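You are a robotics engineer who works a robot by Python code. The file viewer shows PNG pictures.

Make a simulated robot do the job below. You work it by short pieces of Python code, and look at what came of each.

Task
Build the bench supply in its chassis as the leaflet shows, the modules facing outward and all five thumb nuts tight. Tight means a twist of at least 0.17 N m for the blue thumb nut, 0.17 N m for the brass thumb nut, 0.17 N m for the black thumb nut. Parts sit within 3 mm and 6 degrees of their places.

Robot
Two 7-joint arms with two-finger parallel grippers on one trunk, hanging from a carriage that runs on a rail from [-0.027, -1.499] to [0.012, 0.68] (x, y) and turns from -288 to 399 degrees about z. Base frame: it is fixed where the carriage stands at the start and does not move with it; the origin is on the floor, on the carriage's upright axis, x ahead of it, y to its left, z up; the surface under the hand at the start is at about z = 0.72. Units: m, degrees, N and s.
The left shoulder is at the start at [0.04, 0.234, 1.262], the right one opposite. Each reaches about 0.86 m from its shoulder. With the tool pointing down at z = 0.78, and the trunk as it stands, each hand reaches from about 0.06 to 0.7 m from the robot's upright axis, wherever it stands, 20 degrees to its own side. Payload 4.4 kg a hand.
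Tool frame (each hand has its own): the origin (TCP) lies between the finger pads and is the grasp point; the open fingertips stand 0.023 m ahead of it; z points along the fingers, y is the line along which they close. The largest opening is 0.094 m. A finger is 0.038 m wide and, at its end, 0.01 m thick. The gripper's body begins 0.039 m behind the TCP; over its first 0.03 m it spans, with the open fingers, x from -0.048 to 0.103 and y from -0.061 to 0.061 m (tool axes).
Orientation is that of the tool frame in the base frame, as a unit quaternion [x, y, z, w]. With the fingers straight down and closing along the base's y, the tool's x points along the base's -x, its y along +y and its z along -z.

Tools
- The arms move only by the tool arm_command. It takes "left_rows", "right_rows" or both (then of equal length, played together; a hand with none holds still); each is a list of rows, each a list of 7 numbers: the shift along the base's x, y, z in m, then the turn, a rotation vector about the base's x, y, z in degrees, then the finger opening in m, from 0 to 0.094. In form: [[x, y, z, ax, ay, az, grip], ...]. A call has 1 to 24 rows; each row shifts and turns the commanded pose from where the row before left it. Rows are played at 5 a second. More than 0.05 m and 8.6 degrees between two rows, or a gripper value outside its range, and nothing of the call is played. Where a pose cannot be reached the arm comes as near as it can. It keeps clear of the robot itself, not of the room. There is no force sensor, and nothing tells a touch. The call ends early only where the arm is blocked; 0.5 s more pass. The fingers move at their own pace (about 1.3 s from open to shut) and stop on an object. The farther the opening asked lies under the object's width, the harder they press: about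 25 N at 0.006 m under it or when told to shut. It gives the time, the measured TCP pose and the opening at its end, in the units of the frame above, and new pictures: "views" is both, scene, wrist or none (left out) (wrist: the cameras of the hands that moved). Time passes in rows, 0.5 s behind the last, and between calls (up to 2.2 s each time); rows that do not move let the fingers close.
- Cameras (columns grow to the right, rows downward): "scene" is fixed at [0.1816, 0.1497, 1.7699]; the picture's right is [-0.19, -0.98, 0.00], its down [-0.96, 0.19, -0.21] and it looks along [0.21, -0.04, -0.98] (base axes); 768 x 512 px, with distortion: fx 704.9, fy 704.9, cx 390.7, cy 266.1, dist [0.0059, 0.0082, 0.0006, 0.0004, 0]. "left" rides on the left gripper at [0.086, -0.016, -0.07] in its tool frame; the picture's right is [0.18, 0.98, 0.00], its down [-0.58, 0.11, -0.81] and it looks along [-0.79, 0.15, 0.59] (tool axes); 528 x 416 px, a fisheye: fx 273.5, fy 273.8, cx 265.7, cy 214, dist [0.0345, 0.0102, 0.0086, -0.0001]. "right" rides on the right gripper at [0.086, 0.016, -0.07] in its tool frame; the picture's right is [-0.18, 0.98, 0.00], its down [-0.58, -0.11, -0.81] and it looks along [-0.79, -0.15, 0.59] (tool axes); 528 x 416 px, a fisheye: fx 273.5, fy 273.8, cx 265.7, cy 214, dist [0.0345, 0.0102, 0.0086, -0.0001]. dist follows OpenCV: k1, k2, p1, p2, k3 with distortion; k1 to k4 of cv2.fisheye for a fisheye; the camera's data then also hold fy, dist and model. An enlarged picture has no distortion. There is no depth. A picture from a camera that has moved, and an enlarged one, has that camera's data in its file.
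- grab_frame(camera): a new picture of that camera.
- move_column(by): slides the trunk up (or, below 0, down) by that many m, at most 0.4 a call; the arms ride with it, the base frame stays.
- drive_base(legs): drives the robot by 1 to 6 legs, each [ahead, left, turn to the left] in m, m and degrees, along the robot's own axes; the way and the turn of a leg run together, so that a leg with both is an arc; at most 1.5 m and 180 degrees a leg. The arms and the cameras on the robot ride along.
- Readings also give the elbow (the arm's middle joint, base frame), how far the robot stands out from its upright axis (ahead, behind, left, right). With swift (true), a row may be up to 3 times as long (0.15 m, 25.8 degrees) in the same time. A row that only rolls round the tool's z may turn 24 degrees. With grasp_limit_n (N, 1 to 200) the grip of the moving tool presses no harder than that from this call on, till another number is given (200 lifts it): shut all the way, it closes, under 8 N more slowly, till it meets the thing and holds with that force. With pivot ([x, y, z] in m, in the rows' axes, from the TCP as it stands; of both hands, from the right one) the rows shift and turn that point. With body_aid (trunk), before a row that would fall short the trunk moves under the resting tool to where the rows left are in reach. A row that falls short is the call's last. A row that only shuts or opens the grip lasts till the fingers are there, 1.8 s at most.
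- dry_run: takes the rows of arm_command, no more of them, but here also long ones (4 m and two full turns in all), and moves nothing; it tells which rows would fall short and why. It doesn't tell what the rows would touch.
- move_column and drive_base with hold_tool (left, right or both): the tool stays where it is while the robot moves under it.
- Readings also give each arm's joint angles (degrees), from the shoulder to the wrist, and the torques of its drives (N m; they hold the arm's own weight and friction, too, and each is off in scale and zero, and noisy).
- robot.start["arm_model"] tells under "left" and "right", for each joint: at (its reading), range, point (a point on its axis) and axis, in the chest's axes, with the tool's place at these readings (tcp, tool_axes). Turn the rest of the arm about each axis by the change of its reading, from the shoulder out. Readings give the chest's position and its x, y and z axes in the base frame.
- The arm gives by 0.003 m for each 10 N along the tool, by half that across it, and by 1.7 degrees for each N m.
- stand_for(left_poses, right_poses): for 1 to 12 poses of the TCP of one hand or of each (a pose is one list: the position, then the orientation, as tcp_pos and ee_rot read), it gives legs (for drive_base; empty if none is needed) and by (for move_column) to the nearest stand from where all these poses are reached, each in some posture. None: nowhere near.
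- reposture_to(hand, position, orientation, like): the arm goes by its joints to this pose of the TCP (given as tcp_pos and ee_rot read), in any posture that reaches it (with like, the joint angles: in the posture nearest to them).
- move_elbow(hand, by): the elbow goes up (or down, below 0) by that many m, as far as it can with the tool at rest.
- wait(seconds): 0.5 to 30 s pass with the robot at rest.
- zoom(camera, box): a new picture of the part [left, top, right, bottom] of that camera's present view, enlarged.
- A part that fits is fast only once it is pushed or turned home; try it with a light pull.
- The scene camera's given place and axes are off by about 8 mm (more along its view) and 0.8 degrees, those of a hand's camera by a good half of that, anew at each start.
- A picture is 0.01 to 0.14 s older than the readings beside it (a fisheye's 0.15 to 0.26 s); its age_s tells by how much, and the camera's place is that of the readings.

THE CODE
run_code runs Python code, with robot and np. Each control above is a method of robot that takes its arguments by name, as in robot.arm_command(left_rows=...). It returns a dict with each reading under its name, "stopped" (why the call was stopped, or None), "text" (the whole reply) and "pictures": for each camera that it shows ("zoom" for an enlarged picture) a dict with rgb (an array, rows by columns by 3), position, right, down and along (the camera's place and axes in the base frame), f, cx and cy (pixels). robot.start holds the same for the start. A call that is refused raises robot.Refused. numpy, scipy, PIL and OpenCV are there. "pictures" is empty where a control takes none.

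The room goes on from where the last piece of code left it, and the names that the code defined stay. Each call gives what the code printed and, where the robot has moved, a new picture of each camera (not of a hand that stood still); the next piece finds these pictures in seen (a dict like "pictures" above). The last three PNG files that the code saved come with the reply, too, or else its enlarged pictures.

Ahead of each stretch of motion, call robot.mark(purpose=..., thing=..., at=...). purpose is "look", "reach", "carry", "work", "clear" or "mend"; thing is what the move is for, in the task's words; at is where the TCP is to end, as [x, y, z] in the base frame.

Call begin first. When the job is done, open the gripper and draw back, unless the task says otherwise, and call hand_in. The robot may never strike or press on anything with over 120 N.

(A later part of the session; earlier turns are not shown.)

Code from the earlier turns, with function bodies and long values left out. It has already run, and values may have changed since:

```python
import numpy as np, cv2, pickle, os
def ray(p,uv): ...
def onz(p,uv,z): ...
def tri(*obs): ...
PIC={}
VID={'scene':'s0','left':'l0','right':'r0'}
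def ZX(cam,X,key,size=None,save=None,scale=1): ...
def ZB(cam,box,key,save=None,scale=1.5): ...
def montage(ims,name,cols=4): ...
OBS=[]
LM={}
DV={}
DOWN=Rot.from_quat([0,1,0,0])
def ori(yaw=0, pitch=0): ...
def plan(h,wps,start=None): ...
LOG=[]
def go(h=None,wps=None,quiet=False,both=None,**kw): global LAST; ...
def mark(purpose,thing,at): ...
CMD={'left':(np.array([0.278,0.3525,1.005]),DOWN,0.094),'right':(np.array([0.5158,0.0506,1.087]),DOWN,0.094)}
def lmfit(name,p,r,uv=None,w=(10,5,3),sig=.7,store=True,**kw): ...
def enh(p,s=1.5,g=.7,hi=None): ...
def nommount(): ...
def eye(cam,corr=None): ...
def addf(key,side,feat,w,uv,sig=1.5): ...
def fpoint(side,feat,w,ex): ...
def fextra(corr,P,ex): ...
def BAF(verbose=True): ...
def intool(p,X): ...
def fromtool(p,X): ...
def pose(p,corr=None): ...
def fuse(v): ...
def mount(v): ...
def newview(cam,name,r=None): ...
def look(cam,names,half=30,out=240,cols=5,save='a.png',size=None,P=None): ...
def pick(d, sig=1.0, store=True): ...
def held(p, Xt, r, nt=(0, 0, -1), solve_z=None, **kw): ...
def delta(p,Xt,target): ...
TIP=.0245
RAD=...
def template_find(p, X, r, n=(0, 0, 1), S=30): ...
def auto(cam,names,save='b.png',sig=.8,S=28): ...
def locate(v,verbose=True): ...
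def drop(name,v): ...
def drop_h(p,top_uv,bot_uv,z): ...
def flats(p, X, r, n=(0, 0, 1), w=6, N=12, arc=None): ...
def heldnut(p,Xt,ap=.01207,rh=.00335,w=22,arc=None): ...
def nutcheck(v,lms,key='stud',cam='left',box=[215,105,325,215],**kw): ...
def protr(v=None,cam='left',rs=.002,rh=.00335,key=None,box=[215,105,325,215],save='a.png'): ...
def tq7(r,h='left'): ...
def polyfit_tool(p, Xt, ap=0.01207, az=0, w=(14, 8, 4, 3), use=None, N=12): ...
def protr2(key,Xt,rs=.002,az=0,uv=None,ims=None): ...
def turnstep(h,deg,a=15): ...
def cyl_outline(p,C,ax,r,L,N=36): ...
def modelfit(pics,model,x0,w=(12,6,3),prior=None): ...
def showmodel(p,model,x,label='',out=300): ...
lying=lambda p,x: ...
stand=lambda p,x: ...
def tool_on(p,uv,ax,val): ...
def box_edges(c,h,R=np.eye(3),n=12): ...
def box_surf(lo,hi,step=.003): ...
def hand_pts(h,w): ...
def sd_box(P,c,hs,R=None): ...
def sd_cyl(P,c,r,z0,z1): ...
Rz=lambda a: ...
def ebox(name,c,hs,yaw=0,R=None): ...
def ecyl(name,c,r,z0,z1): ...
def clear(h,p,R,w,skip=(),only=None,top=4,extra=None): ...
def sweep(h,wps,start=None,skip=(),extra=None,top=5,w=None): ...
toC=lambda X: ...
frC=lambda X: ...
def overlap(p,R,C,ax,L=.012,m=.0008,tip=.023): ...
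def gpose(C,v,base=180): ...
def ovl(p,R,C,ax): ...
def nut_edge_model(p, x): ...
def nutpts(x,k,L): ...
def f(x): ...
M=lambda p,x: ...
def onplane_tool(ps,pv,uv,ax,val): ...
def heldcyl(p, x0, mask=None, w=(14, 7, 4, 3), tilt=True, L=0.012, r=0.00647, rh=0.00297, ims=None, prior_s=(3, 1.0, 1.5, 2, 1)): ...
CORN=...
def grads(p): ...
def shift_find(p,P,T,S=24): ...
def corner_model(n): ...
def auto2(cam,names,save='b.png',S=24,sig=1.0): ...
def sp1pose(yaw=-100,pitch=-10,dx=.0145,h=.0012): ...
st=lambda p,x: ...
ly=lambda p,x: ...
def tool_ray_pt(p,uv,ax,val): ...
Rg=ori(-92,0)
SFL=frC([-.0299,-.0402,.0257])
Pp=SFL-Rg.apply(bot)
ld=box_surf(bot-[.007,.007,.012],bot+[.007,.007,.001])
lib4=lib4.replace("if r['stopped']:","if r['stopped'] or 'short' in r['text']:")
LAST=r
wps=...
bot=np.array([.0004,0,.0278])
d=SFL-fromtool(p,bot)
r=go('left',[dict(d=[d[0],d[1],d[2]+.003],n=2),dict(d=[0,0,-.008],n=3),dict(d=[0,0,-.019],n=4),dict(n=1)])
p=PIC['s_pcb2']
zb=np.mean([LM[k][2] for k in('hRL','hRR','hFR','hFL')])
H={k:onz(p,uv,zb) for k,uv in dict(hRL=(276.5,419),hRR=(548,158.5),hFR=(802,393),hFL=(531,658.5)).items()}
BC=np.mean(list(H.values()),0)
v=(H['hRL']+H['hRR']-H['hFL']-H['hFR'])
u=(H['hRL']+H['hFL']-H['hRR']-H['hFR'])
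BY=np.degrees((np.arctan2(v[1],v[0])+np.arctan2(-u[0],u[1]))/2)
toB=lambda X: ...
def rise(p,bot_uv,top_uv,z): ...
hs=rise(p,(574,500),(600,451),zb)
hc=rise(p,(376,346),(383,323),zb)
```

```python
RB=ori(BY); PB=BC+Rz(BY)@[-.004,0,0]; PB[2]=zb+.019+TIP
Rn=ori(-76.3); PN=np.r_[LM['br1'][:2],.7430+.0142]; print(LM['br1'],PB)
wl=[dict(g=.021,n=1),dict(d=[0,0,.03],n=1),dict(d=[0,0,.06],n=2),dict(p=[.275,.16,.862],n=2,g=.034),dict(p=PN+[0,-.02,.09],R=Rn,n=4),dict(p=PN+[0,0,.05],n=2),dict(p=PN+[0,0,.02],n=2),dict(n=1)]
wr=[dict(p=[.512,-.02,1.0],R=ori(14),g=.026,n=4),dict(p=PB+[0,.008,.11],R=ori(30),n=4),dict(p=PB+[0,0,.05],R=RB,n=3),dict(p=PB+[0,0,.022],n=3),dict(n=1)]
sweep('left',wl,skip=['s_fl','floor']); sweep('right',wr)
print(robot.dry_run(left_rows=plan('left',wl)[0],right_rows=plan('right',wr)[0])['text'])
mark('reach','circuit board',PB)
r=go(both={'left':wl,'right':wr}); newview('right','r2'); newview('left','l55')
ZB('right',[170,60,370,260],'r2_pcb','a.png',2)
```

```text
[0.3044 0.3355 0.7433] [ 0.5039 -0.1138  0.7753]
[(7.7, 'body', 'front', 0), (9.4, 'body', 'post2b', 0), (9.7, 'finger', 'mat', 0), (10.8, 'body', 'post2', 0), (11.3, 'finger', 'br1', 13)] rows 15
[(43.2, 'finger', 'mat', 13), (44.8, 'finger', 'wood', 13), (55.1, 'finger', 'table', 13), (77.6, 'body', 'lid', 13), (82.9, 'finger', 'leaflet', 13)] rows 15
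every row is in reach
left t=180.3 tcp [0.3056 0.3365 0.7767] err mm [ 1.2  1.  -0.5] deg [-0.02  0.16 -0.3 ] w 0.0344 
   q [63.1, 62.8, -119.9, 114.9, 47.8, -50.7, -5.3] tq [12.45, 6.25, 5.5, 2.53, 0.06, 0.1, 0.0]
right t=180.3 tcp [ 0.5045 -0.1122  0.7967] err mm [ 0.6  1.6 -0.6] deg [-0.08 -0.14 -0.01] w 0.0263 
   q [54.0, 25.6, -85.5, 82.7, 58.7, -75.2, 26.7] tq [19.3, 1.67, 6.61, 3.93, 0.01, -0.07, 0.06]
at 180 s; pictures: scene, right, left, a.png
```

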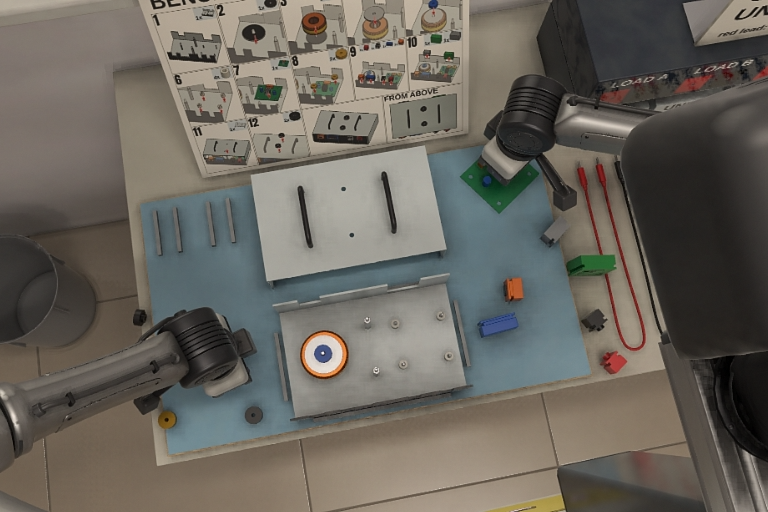

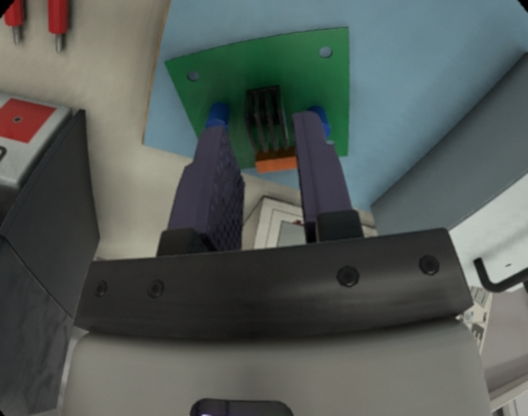

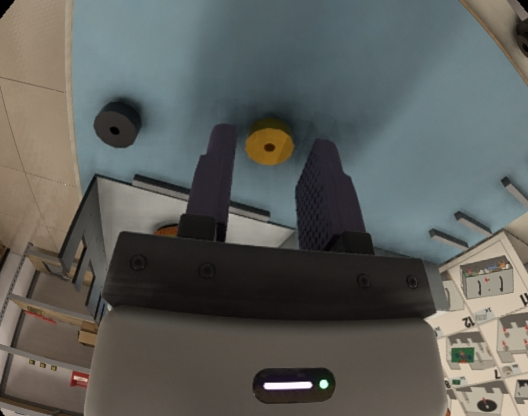

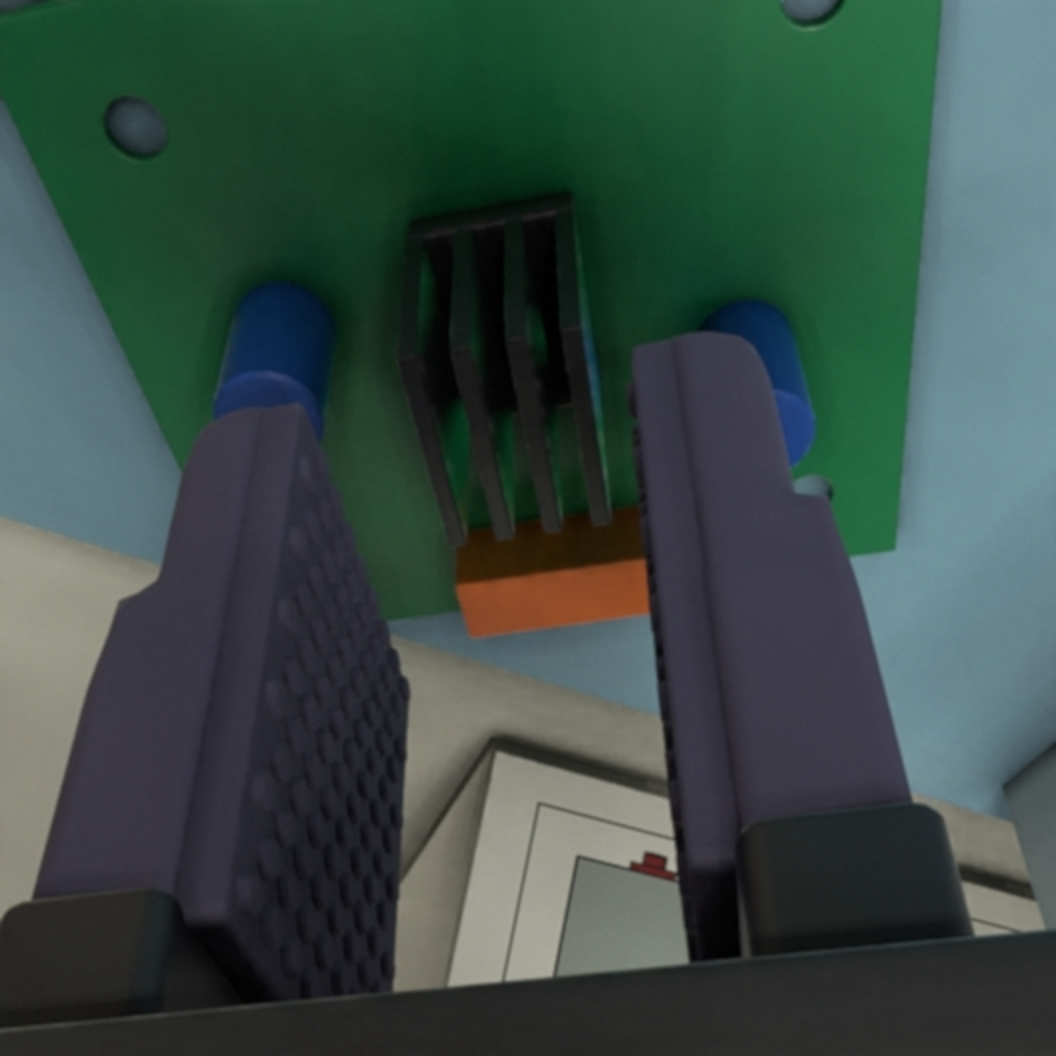

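```python
import inspect
import dis,io
def sd(f):
    s=io.StringIO(); 
    out=[]
    for i in dis.get_instructions(f):
        if i.opname in('RESUME','PRECALL','CACHE','COPY_FREE_VARS','PUSH_NULL','POP_TOP','EXTENDED_ARG'): continue
        out.append((i.argrepr or i.opname) if i.opname.startswith('LOAD') else i.opname+(':'+i.argrepr if i.argrepr else ''))
    print(f.__name__,' '.join(out)); print()
for f in (plan,go,ori,ZB,ZX): sd(f)
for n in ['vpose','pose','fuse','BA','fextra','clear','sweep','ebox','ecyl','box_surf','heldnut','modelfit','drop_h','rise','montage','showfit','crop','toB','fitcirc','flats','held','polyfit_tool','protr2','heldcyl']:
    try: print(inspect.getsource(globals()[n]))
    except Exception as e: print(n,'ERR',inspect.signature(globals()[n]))
```

```text
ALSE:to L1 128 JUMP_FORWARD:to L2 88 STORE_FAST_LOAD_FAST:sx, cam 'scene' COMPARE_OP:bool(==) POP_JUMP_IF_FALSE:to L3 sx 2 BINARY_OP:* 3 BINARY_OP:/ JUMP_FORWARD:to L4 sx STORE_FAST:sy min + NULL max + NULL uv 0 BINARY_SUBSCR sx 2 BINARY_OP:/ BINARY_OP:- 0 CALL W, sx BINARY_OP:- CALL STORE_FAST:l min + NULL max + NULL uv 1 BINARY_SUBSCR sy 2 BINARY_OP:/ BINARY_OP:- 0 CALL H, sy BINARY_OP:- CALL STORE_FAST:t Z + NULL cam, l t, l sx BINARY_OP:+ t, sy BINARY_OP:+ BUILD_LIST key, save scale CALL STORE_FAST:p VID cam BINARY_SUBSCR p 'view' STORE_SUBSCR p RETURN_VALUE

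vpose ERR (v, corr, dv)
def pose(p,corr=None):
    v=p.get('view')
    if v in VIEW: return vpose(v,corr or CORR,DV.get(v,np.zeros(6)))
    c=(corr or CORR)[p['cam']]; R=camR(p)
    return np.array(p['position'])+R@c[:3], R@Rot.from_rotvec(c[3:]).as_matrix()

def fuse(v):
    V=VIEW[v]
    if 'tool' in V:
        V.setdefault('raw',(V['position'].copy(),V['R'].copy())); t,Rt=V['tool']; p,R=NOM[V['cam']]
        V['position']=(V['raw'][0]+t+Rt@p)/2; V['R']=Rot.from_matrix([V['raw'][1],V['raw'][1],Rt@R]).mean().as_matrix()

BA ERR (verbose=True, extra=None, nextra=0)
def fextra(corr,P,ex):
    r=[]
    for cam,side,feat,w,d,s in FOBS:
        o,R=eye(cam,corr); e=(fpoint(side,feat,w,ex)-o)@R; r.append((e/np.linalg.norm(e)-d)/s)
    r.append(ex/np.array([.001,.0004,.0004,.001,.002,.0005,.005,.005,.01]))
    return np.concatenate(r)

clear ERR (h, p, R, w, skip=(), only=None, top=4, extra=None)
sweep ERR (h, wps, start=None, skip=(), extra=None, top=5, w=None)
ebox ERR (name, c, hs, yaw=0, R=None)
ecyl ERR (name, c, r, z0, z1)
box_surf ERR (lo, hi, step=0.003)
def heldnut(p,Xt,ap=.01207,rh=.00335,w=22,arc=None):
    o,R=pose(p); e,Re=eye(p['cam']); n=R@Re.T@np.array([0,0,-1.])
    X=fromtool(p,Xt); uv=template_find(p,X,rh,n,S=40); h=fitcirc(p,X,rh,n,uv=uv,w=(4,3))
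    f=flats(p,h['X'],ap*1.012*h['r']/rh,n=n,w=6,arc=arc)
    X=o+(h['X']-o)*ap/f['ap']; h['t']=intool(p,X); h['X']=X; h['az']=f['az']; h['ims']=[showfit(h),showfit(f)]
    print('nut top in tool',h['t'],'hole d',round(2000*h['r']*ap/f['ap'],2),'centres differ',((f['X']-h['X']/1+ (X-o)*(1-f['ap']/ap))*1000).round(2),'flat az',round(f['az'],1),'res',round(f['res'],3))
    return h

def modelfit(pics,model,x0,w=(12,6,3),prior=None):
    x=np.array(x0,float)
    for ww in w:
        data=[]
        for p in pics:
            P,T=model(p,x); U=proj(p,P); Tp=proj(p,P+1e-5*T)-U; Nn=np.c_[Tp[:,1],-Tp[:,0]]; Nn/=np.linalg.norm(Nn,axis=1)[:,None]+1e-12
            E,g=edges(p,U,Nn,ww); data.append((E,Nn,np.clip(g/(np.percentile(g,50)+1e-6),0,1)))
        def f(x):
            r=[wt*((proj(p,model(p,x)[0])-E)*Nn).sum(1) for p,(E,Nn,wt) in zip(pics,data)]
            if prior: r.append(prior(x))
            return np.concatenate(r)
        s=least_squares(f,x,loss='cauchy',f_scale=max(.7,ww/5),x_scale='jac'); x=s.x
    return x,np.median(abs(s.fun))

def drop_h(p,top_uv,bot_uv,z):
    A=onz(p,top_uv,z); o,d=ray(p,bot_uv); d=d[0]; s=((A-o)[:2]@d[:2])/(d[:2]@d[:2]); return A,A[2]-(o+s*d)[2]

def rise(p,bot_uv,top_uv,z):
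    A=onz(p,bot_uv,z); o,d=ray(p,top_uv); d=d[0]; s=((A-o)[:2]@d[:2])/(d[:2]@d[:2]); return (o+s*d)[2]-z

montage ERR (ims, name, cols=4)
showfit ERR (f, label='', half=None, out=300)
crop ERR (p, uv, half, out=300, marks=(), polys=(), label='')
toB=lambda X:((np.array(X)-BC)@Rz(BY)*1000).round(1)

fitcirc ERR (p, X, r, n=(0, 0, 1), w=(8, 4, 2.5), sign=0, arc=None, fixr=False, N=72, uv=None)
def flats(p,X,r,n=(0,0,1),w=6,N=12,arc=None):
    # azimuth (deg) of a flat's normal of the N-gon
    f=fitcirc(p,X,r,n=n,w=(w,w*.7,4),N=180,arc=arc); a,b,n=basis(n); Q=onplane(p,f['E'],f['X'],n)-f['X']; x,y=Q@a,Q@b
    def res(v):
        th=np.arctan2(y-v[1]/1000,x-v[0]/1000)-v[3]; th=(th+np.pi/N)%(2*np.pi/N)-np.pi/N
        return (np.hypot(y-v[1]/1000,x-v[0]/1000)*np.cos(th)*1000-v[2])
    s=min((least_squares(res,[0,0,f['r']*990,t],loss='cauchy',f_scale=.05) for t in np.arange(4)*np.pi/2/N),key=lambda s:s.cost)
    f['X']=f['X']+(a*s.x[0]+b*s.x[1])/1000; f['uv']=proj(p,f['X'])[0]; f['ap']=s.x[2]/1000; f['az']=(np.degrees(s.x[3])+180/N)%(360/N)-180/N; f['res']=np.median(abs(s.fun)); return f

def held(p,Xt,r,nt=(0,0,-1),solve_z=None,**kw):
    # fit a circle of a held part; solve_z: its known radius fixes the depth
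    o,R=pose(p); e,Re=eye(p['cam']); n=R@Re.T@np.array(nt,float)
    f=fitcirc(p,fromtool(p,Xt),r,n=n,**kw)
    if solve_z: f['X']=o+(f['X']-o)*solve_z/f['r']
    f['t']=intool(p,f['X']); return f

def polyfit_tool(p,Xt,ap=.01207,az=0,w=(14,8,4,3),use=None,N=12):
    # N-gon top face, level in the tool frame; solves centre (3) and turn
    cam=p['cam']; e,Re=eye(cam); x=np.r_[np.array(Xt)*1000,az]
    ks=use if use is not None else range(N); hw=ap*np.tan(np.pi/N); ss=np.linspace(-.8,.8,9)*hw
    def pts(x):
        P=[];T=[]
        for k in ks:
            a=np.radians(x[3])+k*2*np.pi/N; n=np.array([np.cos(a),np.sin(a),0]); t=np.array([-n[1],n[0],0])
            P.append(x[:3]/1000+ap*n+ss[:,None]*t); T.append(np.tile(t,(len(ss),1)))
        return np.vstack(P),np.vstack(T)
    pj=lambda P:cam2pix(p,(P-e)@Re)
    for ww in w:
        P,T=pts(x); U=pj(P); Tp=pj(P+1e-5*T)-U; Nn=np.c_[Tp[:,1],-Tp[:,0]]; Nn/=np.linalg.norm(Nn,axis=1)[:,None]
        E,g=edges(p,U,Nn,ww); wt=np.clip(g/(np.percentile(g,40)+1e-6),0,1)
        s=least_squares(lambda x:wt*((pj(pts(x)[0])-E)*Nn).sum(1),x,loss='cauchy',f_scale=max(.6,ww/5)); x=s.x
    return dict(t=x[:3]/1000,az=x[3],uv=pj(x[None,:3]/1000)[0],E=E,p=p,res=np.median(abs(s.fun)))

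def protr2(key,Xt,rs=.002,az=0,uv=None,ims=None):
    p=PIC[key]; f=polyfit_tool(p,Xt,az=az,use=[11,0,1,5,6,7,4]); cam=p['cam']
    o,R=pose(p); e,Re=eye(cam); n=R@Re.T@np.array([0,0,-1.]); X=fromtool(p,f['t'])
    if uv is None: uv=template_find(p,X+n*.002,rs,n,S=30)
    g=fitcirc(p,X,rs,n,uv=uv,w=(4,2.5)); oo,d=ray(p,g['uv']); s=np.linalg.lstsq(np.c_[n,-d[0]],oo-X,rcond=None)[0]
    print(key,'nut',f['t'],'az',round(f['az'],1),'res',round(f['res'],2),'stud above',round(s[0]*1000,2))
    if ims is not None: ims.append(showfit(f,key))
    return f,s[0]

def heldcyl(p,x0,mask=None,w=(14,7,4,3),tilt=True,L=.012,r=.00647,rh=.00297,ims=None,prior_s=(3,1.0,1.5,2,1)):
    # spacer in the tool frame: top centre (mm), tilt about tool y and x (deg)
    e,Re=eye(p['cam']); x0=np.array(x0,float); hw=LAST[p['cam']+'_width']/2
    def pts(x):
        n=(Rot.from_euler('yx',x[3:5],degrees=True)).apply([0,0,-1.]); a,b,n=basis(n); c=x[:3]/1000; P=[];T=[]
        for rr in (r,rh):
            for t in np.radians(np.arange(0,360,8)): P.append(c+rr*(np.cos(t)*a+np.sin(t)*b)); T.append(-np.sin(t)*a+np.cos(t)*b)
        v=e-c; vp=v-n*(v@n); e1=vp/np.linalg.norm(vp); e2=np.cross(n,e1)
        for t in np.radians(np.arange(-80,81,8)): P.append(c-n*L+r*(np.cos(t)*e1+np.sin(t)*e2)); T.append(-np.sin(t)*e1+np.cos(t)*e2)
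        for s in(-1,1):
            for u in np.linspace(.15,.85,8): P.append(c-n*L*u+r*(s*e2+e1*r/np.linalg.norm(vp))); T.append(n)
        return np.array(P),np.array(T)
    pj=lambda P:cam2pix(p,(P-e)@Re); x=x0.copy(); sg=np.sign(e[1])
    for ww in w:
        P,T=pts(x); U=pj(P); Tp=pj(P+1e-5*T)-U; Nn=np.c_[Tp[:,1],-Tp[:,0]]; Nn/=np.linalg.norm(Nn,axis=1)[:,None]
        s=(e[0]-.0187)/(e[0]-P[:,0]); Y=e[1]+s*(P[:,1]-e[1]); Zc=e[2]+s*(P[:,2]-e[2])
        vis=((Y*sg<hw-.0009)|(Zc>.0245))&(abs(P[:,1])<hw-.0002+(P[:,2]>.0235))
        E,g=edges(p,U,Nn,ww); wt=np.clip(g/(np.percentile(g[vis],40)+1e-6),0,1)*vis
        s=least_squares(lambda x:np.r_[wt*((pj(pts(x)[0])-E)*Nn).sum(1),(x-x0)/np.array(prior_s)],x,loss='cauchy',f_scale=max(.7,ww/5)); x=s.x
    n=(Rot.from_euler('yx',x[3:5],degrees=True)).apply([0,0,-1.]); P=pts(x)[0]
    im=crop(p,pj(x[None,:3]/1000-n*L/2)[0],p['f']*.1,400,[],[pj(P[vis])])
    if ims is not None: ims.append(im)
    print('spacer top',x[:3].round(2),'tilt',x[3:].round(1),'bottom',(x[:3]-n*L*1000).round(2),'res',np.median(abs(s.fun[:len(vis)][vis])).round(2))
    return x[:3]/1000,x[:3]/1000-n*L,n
at 180 s; pictures: none, as the robot has not moved
```

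```python
for f in (plan,go,ori): sd(f)
print(CMD)
print({k:v for k,v in LAST.items() if k not in('text','pictures')})
print(LM.keys())
```

```text
plan start COPY TO_BOOL POP_JUMP_IF_TRUE:to L1 CMD h BINARY_SUBSCR UNPACK_SEQUENCE STORE_FAST_STORE_FAST:p, R STORE_FAST:g BUILD_LIST STORE_FAST:rows wps GET_ITER FOR_ITER:to L14 STORE_FAST:w w get + NULL|self 'p' CALL POP_JUMP_IF_NONE:to L3 np array + NULL|self w 'p' BINARY_SUBSCR float CALL JUMP_FORWARD:to L5 'd' w CONTAINS_OP POP_JUMP_IF_FALSE:to L4 p np array + NULL|self w 'd' BINARY_SUBSCR float CALL BINARY_OP:+ JUMP_FORWARD:to L5 p STORE_FAST:q w get + NULL|self 'R' R CALL STORE_FAST_LOAD_FAST:Q, w get + NULL|self 'g' g CALL STORE_FAST_LOAD_FAST:g2, Q R inv + NULL|self CALL BINARY_OP:* as_rotvec + NULL|self CALL STORE_FAST:rv 'spin' w CONTAINS_OP POP_JUMP_IF_FALSE:to L6 np array + NULL|self 0 0 np radians + NULL|self w 'spin' BINARY_SUBSCR CALL BUILD_LIST CALL STORE_FAST:rv Rot from_rotvec + NULL|self rv CALL R BINARY_OP:* STORE_FAST:Q np array + NULL|self w get + NULL|self 'off' (0, 0, 0) CALL float CALL STORE_FAST:off p, R apply + NULL|self off CALL BINARY_OP:+ STORE_FAST_LOAD_FAST:a, w get + NULL|self 'keep' CALL TO_BOOL POP_JUMP_IF_TRUE:to L7 q, Q apply + NULL|self off CALL BINARY_OP:+ JUMP_FORWARD:to L8 a np array + NULL|self w get + NULL|self 'd' (0, 0, 0) CALL float CALL BINARY_OP:+ STORE_FAST:b w get + NULL|self 'n' CALL COPY TO_BOOL POP_JUMP_IF_TRUE:to L9 max + NULL 1 int + NULL np ceil + NULL|self max + NULL np linalg norm + NULL|self b, a BINARY_OP:- CALL w get + NULL|self 'v' 0.04 CALL BINARY_OP:/ np degrees + NULL|self np linalg norm + NULL|self rv CALL CALL w get + NULL|self 'a' 8.0 CALL BINARY_OP:/ CALL 1e-06 BINARY_OP:- CALL CALL CALL STORE_FAST:n R, g STORE_FAST:g0 STORE_FAST:R0 range + NULL 1 n 1 BINARY_OP:+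 CALL GET_ITER FOR_ITER:to L13 STORE_FAST:i i n BINARY_OP:/ STORE_FAST:s Rot from_rotvec + NULL|self rv s BINARY_OP:* CALL R0 BINARY_OP:* STORE_FAST:Rn a, b a BINARY_OP:- s BINARY_OP:* BINARY_OP:+ Rn apply + NULL|self off CALL BINARY_OP:- STORE_FAST:pn g2 STORE_FAST:gn rows append + NULL|self np r_ pn p BINARY_OP:- np degrees + NULL|self Rn R inv + NULL|self CALL BINARY_OP:* as_rotvec + NULL|self CALL CALL np clip + NULL|self gn 0 0.094 CALL BUILD_TUPLE BINARY_SUBSCR GET_ITER x SWAP BUILD_LIST SWAP GET_ITER FOR_ITER:to L12 STORE_FAST:x float + NULL x CALL LIST_APPEND JUMP_BACKWARD:to L11 END_FOR SWAP STORE_FAST:x CALL pn Rn STORE_FAST_STORE_FAST:R, p JUMP_BACKWARD:to L10 END_FOR g2 STORE_FAST:g JUMP_BACKWARD:to L2 END_FOR rows, p R, g BUILD_TUPLE BUILD_TUPLE RETURN_VALUE SWAP SWAP STORE_FAST:x RERAISE

go both COPY TO_BOOL POP_JUMP_IF_TRUE:to L1 h, wps BUILD_MAP items + NULL|self CALL GET_ITER k w SWAP BUILD_MAP SWAP GET_ITER FOR_ITER:to L3 UNPACK_SEQUENCE STORE_FAST_STORE_FAST:k, w k plan + NULL k, w CALL MAP_ADD JUMP_BACKWARD:to L2 END_FOR STORE_FAST:P STORE_FAST:k STORE_FAST:w max + NULL <code object <genexpr> at 0x7f2a525f2670, file "<string>", line 4> MAKE_FUNCTION P values + NULL|self CALL GET_ITER CALL CALL STORE_FAST:n P GET_ITER FOR_ITER:to L5 STORE_FAST_LOAD_FAST:k, P k BINARY_SUBSCR 0 BINARY_SUBSCR extend + NULL|self 0 0 0 0 0 0 float + NULL P, k BINARY_SUBSCR 1 BINARY_SUBSCR 2 BINARY_SUBSCR CALL BUILD_LIST BUILD_LIST n len + NULL P, k BINARY_SUBSCR 0 BINARY_SUBSCR CALL BINARY_OP:- BINARY_OP:* CALL JUMP_BACKWARD:to L4 END_FOR int + NULL np ceil + NULL|self n 24 BINARY_OP:/ CALL CALL STORE_FAST:nc range + NULL nc 1 BINARY_OP:+ CALL GET_ITER i SWAP BUILD_LIST SWAP GET_ITER FOR_ITER:to L7 STORE_FAST:i min + NULL 24 i BINARY_OP:* n CALL LIST_APPEND JUMP_BACKWARD:to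 L6 END_FOR STORE_FAST:cuts STORE_FAST:i zip + NULL cuts, cuts 1 None BINARY_SLICE CALL GET_ITER FOR_ITER:to L17 UNPACK_SEQUENCE STORE_FAST_STORE_FAST:a, b robot arm_command () BUILD_MAP P items + NULL|self CALL GET_ITER k v SWAP BUILD_MAP SWAP GET_ITER FOR_ITER:to L10 UNPACK_SEQUENCE STORE_FAST_STORE_FAST:k, v k '_rows' BINARY_OP:+ v 0 BINARY_SUBSCR a, b BINARY_SLICE MAP_ADD JUMP_BACKWARD:to L9 END_FOR SWAP STORE_FAST:v STORE_FAST:k DICT_MERGE kw DICT_MERGE CALL_FUNCTION_EX STORE_FAST_LOAD_FAST:r, r STORE_GLOBAL:LAST LOG append + NULL|self r items + NULL|self CALL GET_ITER k v SWAP BUILD_MAP SWAP GET_ITER FOR_ITER:to L13 UNPACK_SEQUENCE STORE_FAST_STORE_FAST:k, v k 'pictures' COMPARE_OP:bool(!=) POP_JUMP_IF_TRUE:to L12 JUMP_BACKWARD:to L11 k, v MAP_ADD JUMP_BACKWARD:to L11 END_FOR SWAP STORE_FAST:v STORE_FAST:k CALL r 'stopped' BINARY_SUBSCR TO_BOOL POP_JUMP_IF_TRUE:to L14 'short' r 'text' BINARY_SUBSCR CONTAINS_OP POP_JUMP_IF_TRUE:to L14 JUMP_BACKWARD:to L8 print + NULL 'STOPPED' r 'stopped' BINARY_SUBSCR r 'text' BINARY_SUBSCR CALL P GET_ITER FOR_ITER:to L16 STORE_FAST:k np array + NULL|self r, k '_tcp_pos' BINARY_OP:+ BINARY_SUBSCR CALL Rot from_quat + NULL|self r, k '_ee_rot' BINARY_OP:+ BINARY_SUBSCR CALL P, k BINARY_SUBSCR 0 BINARY_SUBSCR b 1 BINARY_OP:- BINARY_SUBSCR 6 BINARY_SUBSCR BUILD_TUPLE CMD k STORE_SUBSCR JUMP_BACKWARD:to L15 END_FOR RuntimeError + NULL 'stopped' CALL RAISE_VARARGS END_FOR P GET_ITER FOR_ITER:to L19 STORE_FAST_LOAD_FAST:k, P k BINARY_SUBSCR 1 BINARY_SUBSCR CMD k STORE_SUBSCR JUMP_BACKWARD:to L18 END_FOR quiet TO_BOOL POP_JUMP_IF_TRUE:to L20 state + NULL r list + NULL P CALL CALL r RETURN_VALUE SWAP SWAP STORE_FAST:w STORE_FAST:k RERAISE SWAP SWAP STORE_FAST:i RERAISE SWAP SWAP STORE_FAST:v STORE_FAST:k RERAISE SWAP SWAP STORE_FAST:v STORE_FAST:k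 RERAISE

ori Rot from_euler + NULL|self 'z' yaw True ('degrees',) CALL_KW Rot from_euler + NULL|self 'y' pitch True ('degrees',) CALL_KW BINARY_OP:* DOWN BINARY_OP:* RETURN_VALUE

{'left': (array([0.3044, 0.3355, 0.7772]), Rotation.from_matrix(array([[-0.2368,  0.9715,  0.    ],
                            [ 0.9715,  0.2368,  0.    ],
                            [ 0.    ,  0.    , -1.    ]])), 0.034), 'right': (array([ 0.5039, -0.1138,  0.7973]), Rotation.from_matrix(array([[-0.8373, -0.5467,  0.    ],
                            [-0.5467,  0.8373,  0.    ],
                            [-0.    ,  0.    , -1.    ]])), 0.026)}
{'stopped': None, 'time': 180.3, 'left_tcp_pos': [0.3056, 0.3365, 0.7767], 'left_ee_rot': [0.62, 0.785, -0.001, -0.001], 'left_width': 0.0344, 'left_joint angles': [63.1, 62.8, -119.9, 114.9, 47.8, -50.7, -5.3], 'left_joint torques': [12.45, 6.25, 5.5, 2.53, 0.06, 0.1, 0.0], 'left_elbow': [0.2093, 0.5567, 1.1601], 'right_tcp_pos': [0.5045, -0.1122, 0.7967], 'right_ee_rot': [-0.285, 0.958, -0.001, 0.001], 'right_width': 0.0263, 'right_joint angles': [54.0, 25.6, -85.5, 82.7, 58.7, -75.2, 26.7], 'right_joint torques': [19.3, 1.67, 6.61, 3.93, 0.01, -0.07, 0.06], 'right_elbow': [0.3261, -0.3661, 1.0585], "left joints allow a turn about the tool's z of": [180.0, -190.0], "right joints allow a turn about the tool's z of": [190.0, -210.0], 'trunk travel left (down, up)': [-0.399, 0.371], 'robot x, y, heading': [0.0004, 0.0032, 0.1], 'stands out': [0.557, 0.094, 0.634, 0.44], 'chest position': [0.0005, 0.0004, 1.2615], 'chest axes': [[1.0, 0.0, 0.0], [0.0, 1.0, 0.0001], [0.0, -0.0001, 1.0]]}
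dict_keys(['stud', 'post1', 's_rl', 'wRLi', 'wRLo', 'gyLi', 'gyLo', 'gyRi', 'gyRo', 'gnLi', 'flRL', 'barLi', 'barLo', 'blue', 'disc', 'pad', 'sp4', 'sp1', 'lfBLi', 'lfBL', 'matRL', 'lidRL', 'lidFL', 'hRL', 'hRR', 'hFR', 'hFL', 'pRL', 'pRR', 'pFR', 'pFL', 'matRR', 'lfBRi', 'lfBR', 'flRR', 'wRRi', 'post2', 's_fr', 'lf1112', 'lfX', 'lfNut', 's_rr', 'br1', 'bk1', 'br2', 's_fl', 'tor', 'orRo', 'orRi', 'buLo', 'buLi', 'buRo', 'buRi', 'bkLo', 'bkRo', 'bkRi', 'rdLo', 'rdLi', 'flFR', 'wFRi', 'wFRo', 'gnRi', 'gnRo', 'rdRi', 'rdRo', 'gnLo', 'flFL', 'wFLi', 'lidH1', 'lidH2', 'sp2c'])
at 180 s; pictures: none, as the robot has not moved
```

```python
from PIL import Image
ps=robot.grab_frame(camera='scene')['pictures']['scene']; Image.fromarray(ps['rgb']).resize((1536,1024),Image.LANCZOS).save('a.png')
pr=robot.grab_frame(camera='right')['pictures']['right']; Image.fromarray(pr['rgb']).resize((1056,832),Image.LANCZOS).save('b.png')
pl=robot.grab_frame(camera='left')['pictures']['left']; Image.fromarray(pl['rgb']).resize((1056,832),Image.LANCZOS).save('c.png')
print(VID)
```

```text
{'scene': 's0', 'left': 'l55', 'right': 'r2'}
at 180 s; pictures: a.png, b.png, c.png
```

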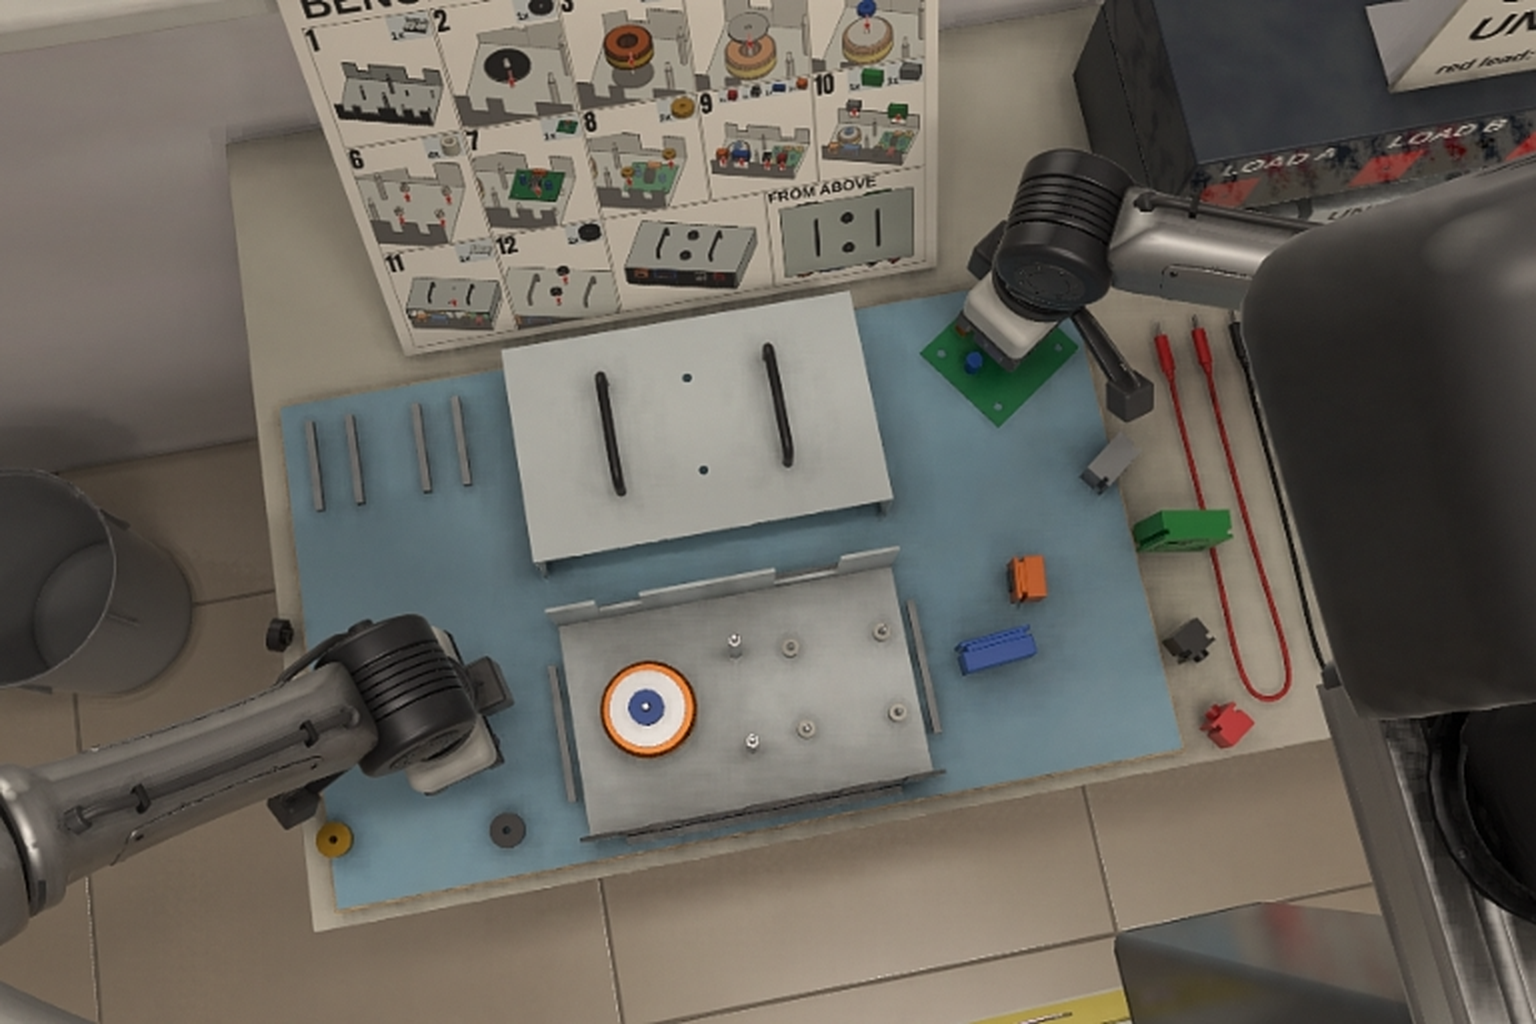

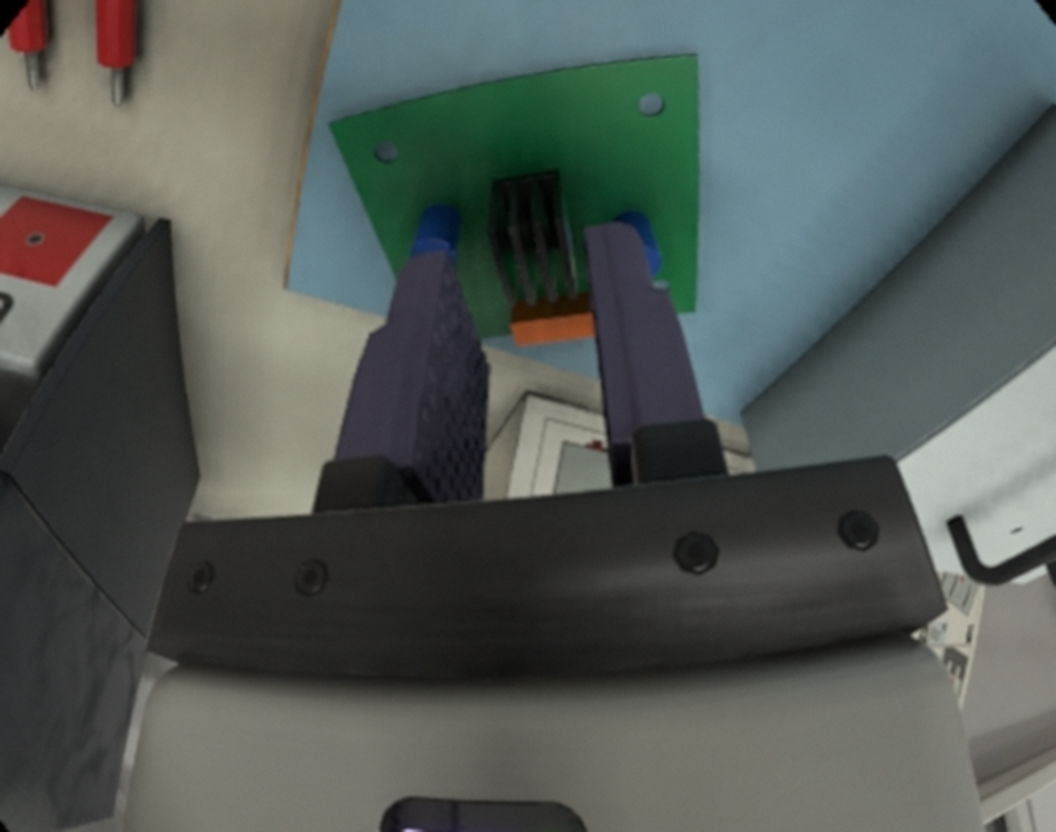

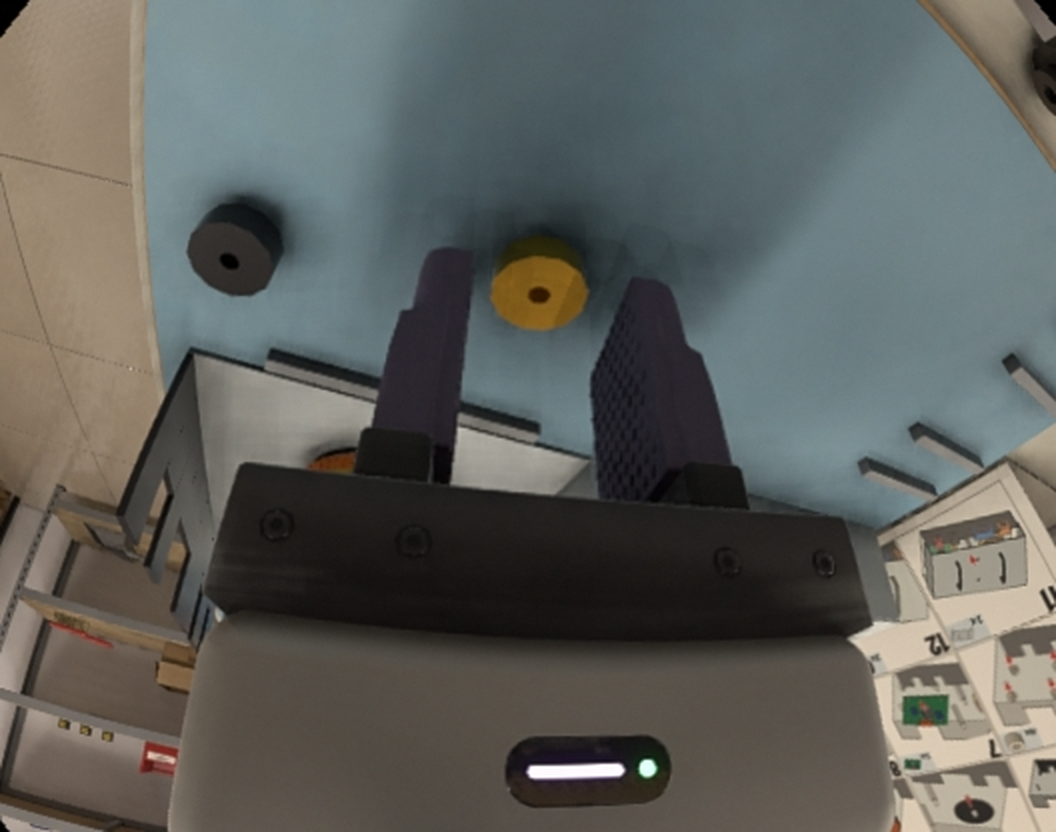

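```python
for k in ['hRL','hRR','hFR','hFL','pRL','pRR','pFR','pFL','matRR','lfBR','lfBRi']: print(k,LM[k], toB(LM[k]))
print([ (o[0],o[1]) for o in OBS if o[1]=='r2'])
print(RAD, CORN.keys())
res=look('right',['hFR','hFL','pFR','pFL','pRL','matRR','lfBR','lfBRi'],half=30,out=300,cols=4)
```

```text
hRL [ 0.5139 -0.0665  0.7318] [30.2 34.1 -0. ]
hRR [ 0.551  -0.1237  0.7318] [ 30. -34.  -0.]
hFR [ 0.5008 -0.1564  0.7318] [-30. -34.   0.]
hFL [ 0.4633 -0.0992  0.7318] [-30.   34.4  -0. ]
pRL [ 0.5169 -0.0501  0.7317] [41.7 46.2 -0. ]
pRR [ 0.5672 -0.127   0.7317] [ 41.7 -45.6  -0. ]
pFR [ 0.4974 -0.1727  0.7317] [-41.7 -45.8  -0. ]
pFL [ 0.4474 -0.0958  0.7317] [-41.5  45.9  -0. ]
matRR [ 0.5611 -0.1799  0.7287] [  7.8 -86.6  -3.1]
lfBR [ 0.5488 -0.0373  0.8034] [75.4 39.5 71.7]
lfBRi [ 0.5909 -0.0713  0.7301] [ 92.1 -12.   -1.6]
[]
{'stud': 0.002, 'post1': 0.0015, 'post2': 0.0015, 's_rl': 0.0015, 's_fr': 0.0015, 'br1': 0.00285, 'br2': 0.00285, 'bk1': 0.00285, 'blue': 0.00335, 'disc': 0.0266, 'sp1': 0.0064, 'sp4': 0.0064, 'hRL': 0.003, 'hRR': 0.003, 'hFR': 0.003, 'hFL': 0.003, 'lidH1': 0.0035, 'lidH2': 0.0035} dict_keys(['wRLi', 'gyLi', 'gyRi', 'gnLi', 'gnRi', 'wRRi', 'wFRi', 'rdRi', 'rdLi', 'bkRi', 'bkLi', 'buRi', 'buLi', 'orRi', 'orLi', 'wFLi', 'flRL', 'flRR', 'flFR', 'flFL'])
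at 180 s; pictures: a.png
```

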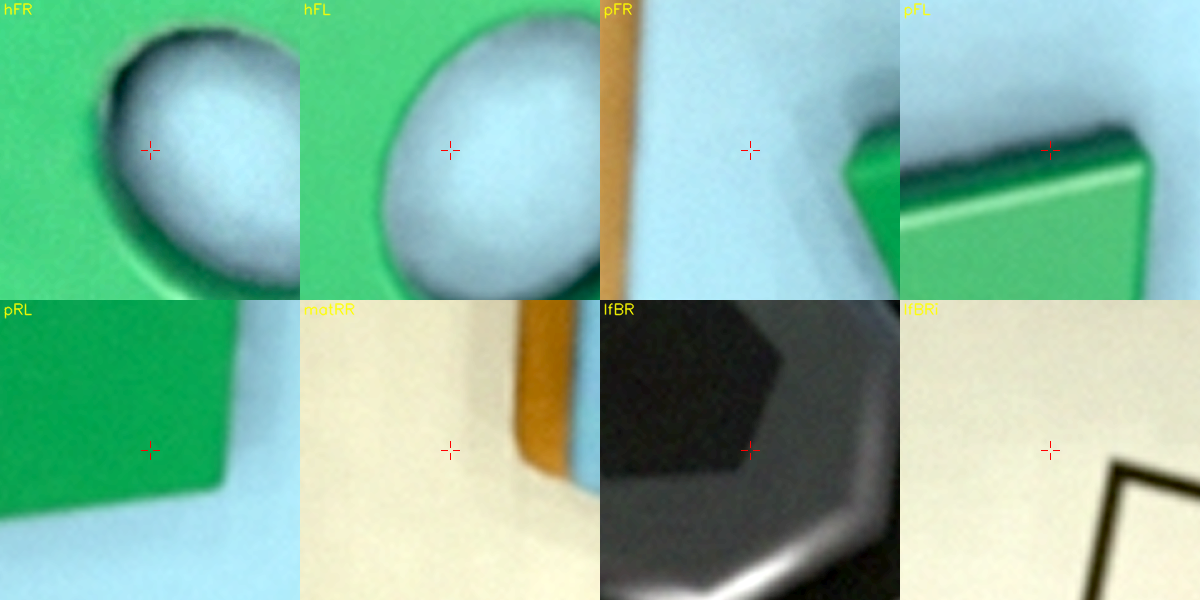

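```python
pick({'pFR':(843,172),'pFL':(1150,162),'pRL':(224,488),'lfBRi':(1113,460)})
auto('right',['hFR','hFL'])
print([(o[1]) for o in OBS if o[0]=='matRR'],[(o[1]) for o in OBS if o[0]=='lfBR'],[(o[1]) for o in OBS if o[0]=='lfBRi'])
locate('r2')
BAF()
print('eye',eye('right')[0], 'DV',DV['r2'])
for k in ['hRL','hRR','hFR','hFL','pRL','pRR','pFR','pFL']: print(k,LM[k], toB(LM[k]))
p=PIC['r2_pcb']
for k in ['hFR','hFL','pFR','pFL','pRL']: print(k,intool(p,LM[k]))
print('BC in tool',intool(p,BC))
```

```text
hFR d 6.32 res 0.018 off px [18.   5.2]
hFL d 6.45 res 0.019 off px [16.4  6.3]
['s0', 'r0'] [] ['s0', 'r0', 'r2']
locate r2 [ 0.2635 -1.6948 -0.2631] [-0.0007 -0.0408 -0.0834] res [0.2 1.9 2.2 1.2 0.8 0.6]
scene mm [3.882  1.7326 8.7402] deg [0.2098 1.0168 0.1944] sd [1.39 1.6  0.73] [0.09 0.08 0.03]
left mm [-1.9001  1.4623 -6.2973] deg [-0.2503  0.0257 -0.0913] sd [0.11 0.27 0.28] [0.04 0.04 0.03]
right mm [-0.2992  3.2662  7.1745] deg [0.1721 0.0444 0.1391] sd [0.23 0.31 0.31] [0.09 0.08 0.06]
rms 0.5705222105164363 bad [('matRL', 'l1', np.float64(1.7)), ('barLi', 'l0', np.float64(1.6)), ('s_fr', 's0', np.float64(1.5)), ('lfBLi', 'l0', np.float64(1.4)), ('matRL', 'l2', np.float64(1.3)), ('lidFL', 's0', np.float64(1.3))] ex [ 0.0002  0.0001 -0.0003  0.0004  0.0009 -0.0003  0.0023 -0.0006 -0.0077]
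eye [ 0.0785  0.0143 -0.069 ] DV [ 0.0002 -0.0008  0.      0.0002 -0.0008 -0.0007]
hRL [ 0.5135 -0.0657  0.7328] [30.3 35.   1. ]
hRR [ 0.5506 -0.1227  0.7328] [ 30.2 -33.    1. ]
hFR [ 0.5004 -0.1553  0.7328] [-29.7 -32.8   1.1]
hFL [ 0.4632 -0.0984  0.7328] [-29.7  35.2   1.1]
pRL [ 0.5168 -0.0493  0.7329] [42.  47.   1.1]
pRR [ 0.5667 -0.126   0.7328] [ 41.8 -44.5   1. ]
pFR [ 0.497  -0.1716  0.7328] [-41.5 -44.6   1. ]
pFL [ 0.447  -0.0949  0.7327] [-41.4  46.9   0.9]
hFR [ 0.0259 -0.0334  0.0639]
hFL [0.0259 0.0346 0.0638]
pFR [ 0.0377 -0.0452  0.0639]
pFL [0.0376 0.0463 0.0639]
pRL [-0.0458  0.0463  0.0637]
BC in tool [-0.0038 -0.0006  0.0649]
at 180 s; pictures: b.png
```

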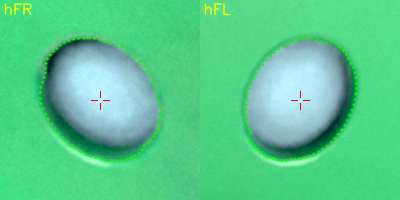

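```python
BC=np.mean([LM[k] for k in ['hRL','hRR','hFR','hFL']],0); print(BC)
p=ZB('right',[195,70,345,190],'r2_mid',save='a.png',scale=2)
print(p['rgb'].shape)
```

```text
[ 0.5069 -0.1105  0.7328]
(1056, 1056, 3)
at 180 s; pictures: a.png
```

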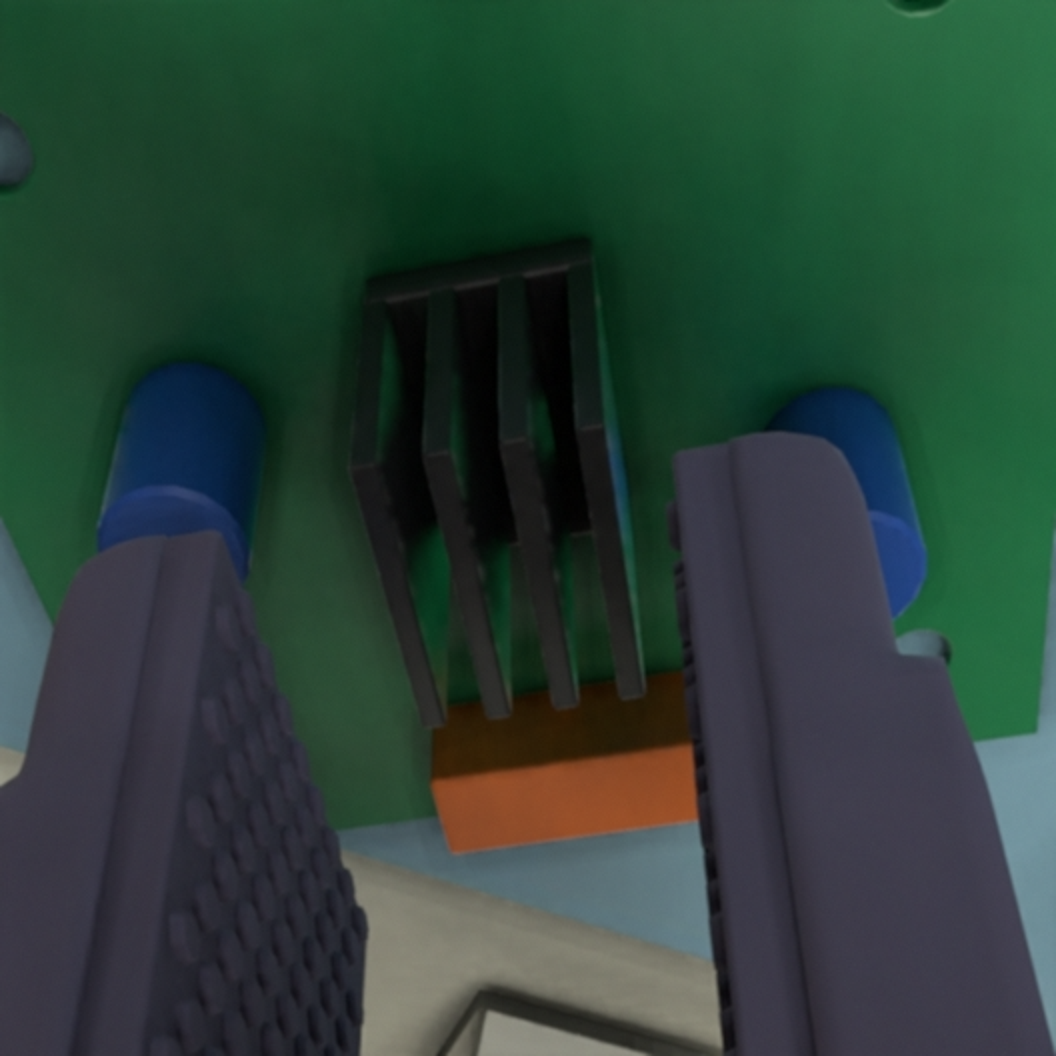

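```python
zb=BC[2]
for nm,b,t in [('hsL',(367,279),(350,468)),('hsR',(591,238),(604,424)),('capL',(188,363),(160,486))]:
    print(nm,toB(onz(p,b,zb)),round(rise(p,b,t,zb)*1000,1))
for uv in [(520,693),(600,682),(680,672)]: print('conn bottom',toB(onz(p,uv,zb)))
for h in (.009,.010,.011,.012): print(h,[toB(onz(p,uv,zb+h)) for uv in [(430,780),(690,742),(452,854)]])
for h in (.024,.025,.026): print(h,[toB(onz(p,uv,zb+h)) for uv in [(350,468),(604,424),(423,728),(646,696)]])
for h in (.016,.017,.018,.019): print('cap',h,[toB(onz(p,uv,zb+h)) for uv in [(160,486),(98,530),(248,560),(926,555)]])
print('tool pos by view', fromtool(p,[0,0,0]), CMD['right'][0])
```

```text
hsL [-15.4  -8.7   0. ] 25.4
hsR [-15.4   9.    0. ] 25.2
capL [-11.3 -24.8   0. ] 17.2
conn bottom [27.4 -4.1  0. ]
conn bottom [27.5  3.8  0. ]
conn bottom [27.7 11.6  0. ]
0.009 [array([ 28.8, -13.2,   9. ]), array([28.6, 11.8,  9. ]), array([ 38.9, -13.1,   9. ])]
0.01 [array([ 27.9, -12.9,  10. ]), array([27.7, 11.9, 10. ]), array([ 38. , -12.9,  10. ])]
0.011 [array([ 27. , -12.7,  11. ]), array([26.8, 11.9, 11. ]), array([ 37. , -12.7,  11. ])]
0.012 [array([ 26.1, -12.5,  12. ]), array([25.9, 11.9, 12. ]), array([ 36. , -12.5,  12. ])]
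0.024 [array([-14.6,  -9.1,  24. ]), array([-14.6,   9. ,  24. ]), array([ 9.6, -9.2, 24. ]), array([ 9.7,  9.1, 24. ])]
0.025 [array([-15.2,  -8.9,  25. ]), array([-15.3,   9. ,  25. ]), array([ 8.8, -9. , 25. ]), array([ 8.8,  9.1, 25. ])]
0.026 [array([-15.8,  -8.7,  26. ]), array([-15.9,   9.1,  26. ]), array([ 7.9, -8.8, 26. ]), array([ 8. ,  9.2, 26. ])]
cap 0.016 [array([-10.8, -25.5,  16. ]), array([ -7.9, -31.6,  16. ]), array([ -3.1, -20.9,  16. ]), array([ 6.4, 32.2, 16. ])]
cap 0.017 [array([-11.4, -25.2,  17. ]), array([ -8.6, -31.2,  17. ]), array([ -3.8, -20.6,  17. ]), array([ 5.6, 32.1, 17. ])]
cap 0.018 [array([-12. , -24.8,  18. ]), array([ -9.2, -30.8,  18. ]), array([ -4.5, -20.3,  18. ]), array([ 4.9, 31.9, 18. ])]
cap 0.019 [array([-12.6, -24.5,  19. ]), array([ -9.9, -30.4,  19. ]), array([ -5.2, -20. ,  19. ]), array([ 4.1, 31.8, 19. ])]
tool pos by view [ 0.5037 -0.113   0.7966] [ 0.5039 -0.1138  0.7973]
at 180 s; pictures: none, as the robot has not moved
```

```python
print(LM['br1'],LM['bk1'],[(o[1]) for o in OBS if o[0]=='br1'])
auto('left',['br1','bk1'])
locate('l55')
pl=ZX('left',LM['br1'],'l55_nut',size=130,save='a.png',scale=2)
h=heldnut(pl,intool(pl,LM['br1']),rh=.00285); montage(h['ims'],'c.png',2)
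print(intool(pl,LM['br1']))
print([ (round(l['time'],1),l['left_width']) for l in LOG if 0.019<l['left_width']<0.027][:30])
```

```text
[0.3045 0.3355 0.7436] [0.2253 0.317  0.7435] ['l3', 's0', 'l0', 'l4', 'l7', 'l11', 'l12', 'l15', 'l32', 'l37']
br1 d 5.79 res 0.004 off px [14.8  0.5]
bk1 d 5.74 res 0.003 off px [5.5 0.6]
locate l55 [-0.8153 -0.7321 -0.488 ] [ 0.0009 -0.042   0.0066] res [1.5 1. ]
nut top in tool [0.001  0.0001 0.032 ] hole d 5.73 centres differ [ 0.    0.01 -0.  ] flat az 13.7 res 0.015
[ 0.0006 -0.0001  0.0323]
[(41.2, 0.024), (46.2, 0.024), (47.5, 0.024), (48.4, 0.024), (49.5, 0.024), (50.4, 0.024), (51.0, 0.024), (52.8, 0.024), (54.7, 0.024), (61.1, 0.0234), (61.8, 0.0234), (63.5, 0.0234), (69.0, 0.0226), (70.0, 0.0225), (70.7, 0.0225), (71.5, 0.0225), (72.3, 0.0225), (73.1, 0.0225), (74.0, 0.0225), (74.9, 0.0225), (80.7, 0.0225), (81.4, 0.0225), (82.2, 0.0225), (83.7, 0.0225), (84.7, 0.0225), (85.5, 0.0225), (91.2, 0.0236), (92.4, 0.0236), (93.5, 0.0236), (94.4, 0.0236)]
at 180 s; pictures: b.png, a.png, c.png
```

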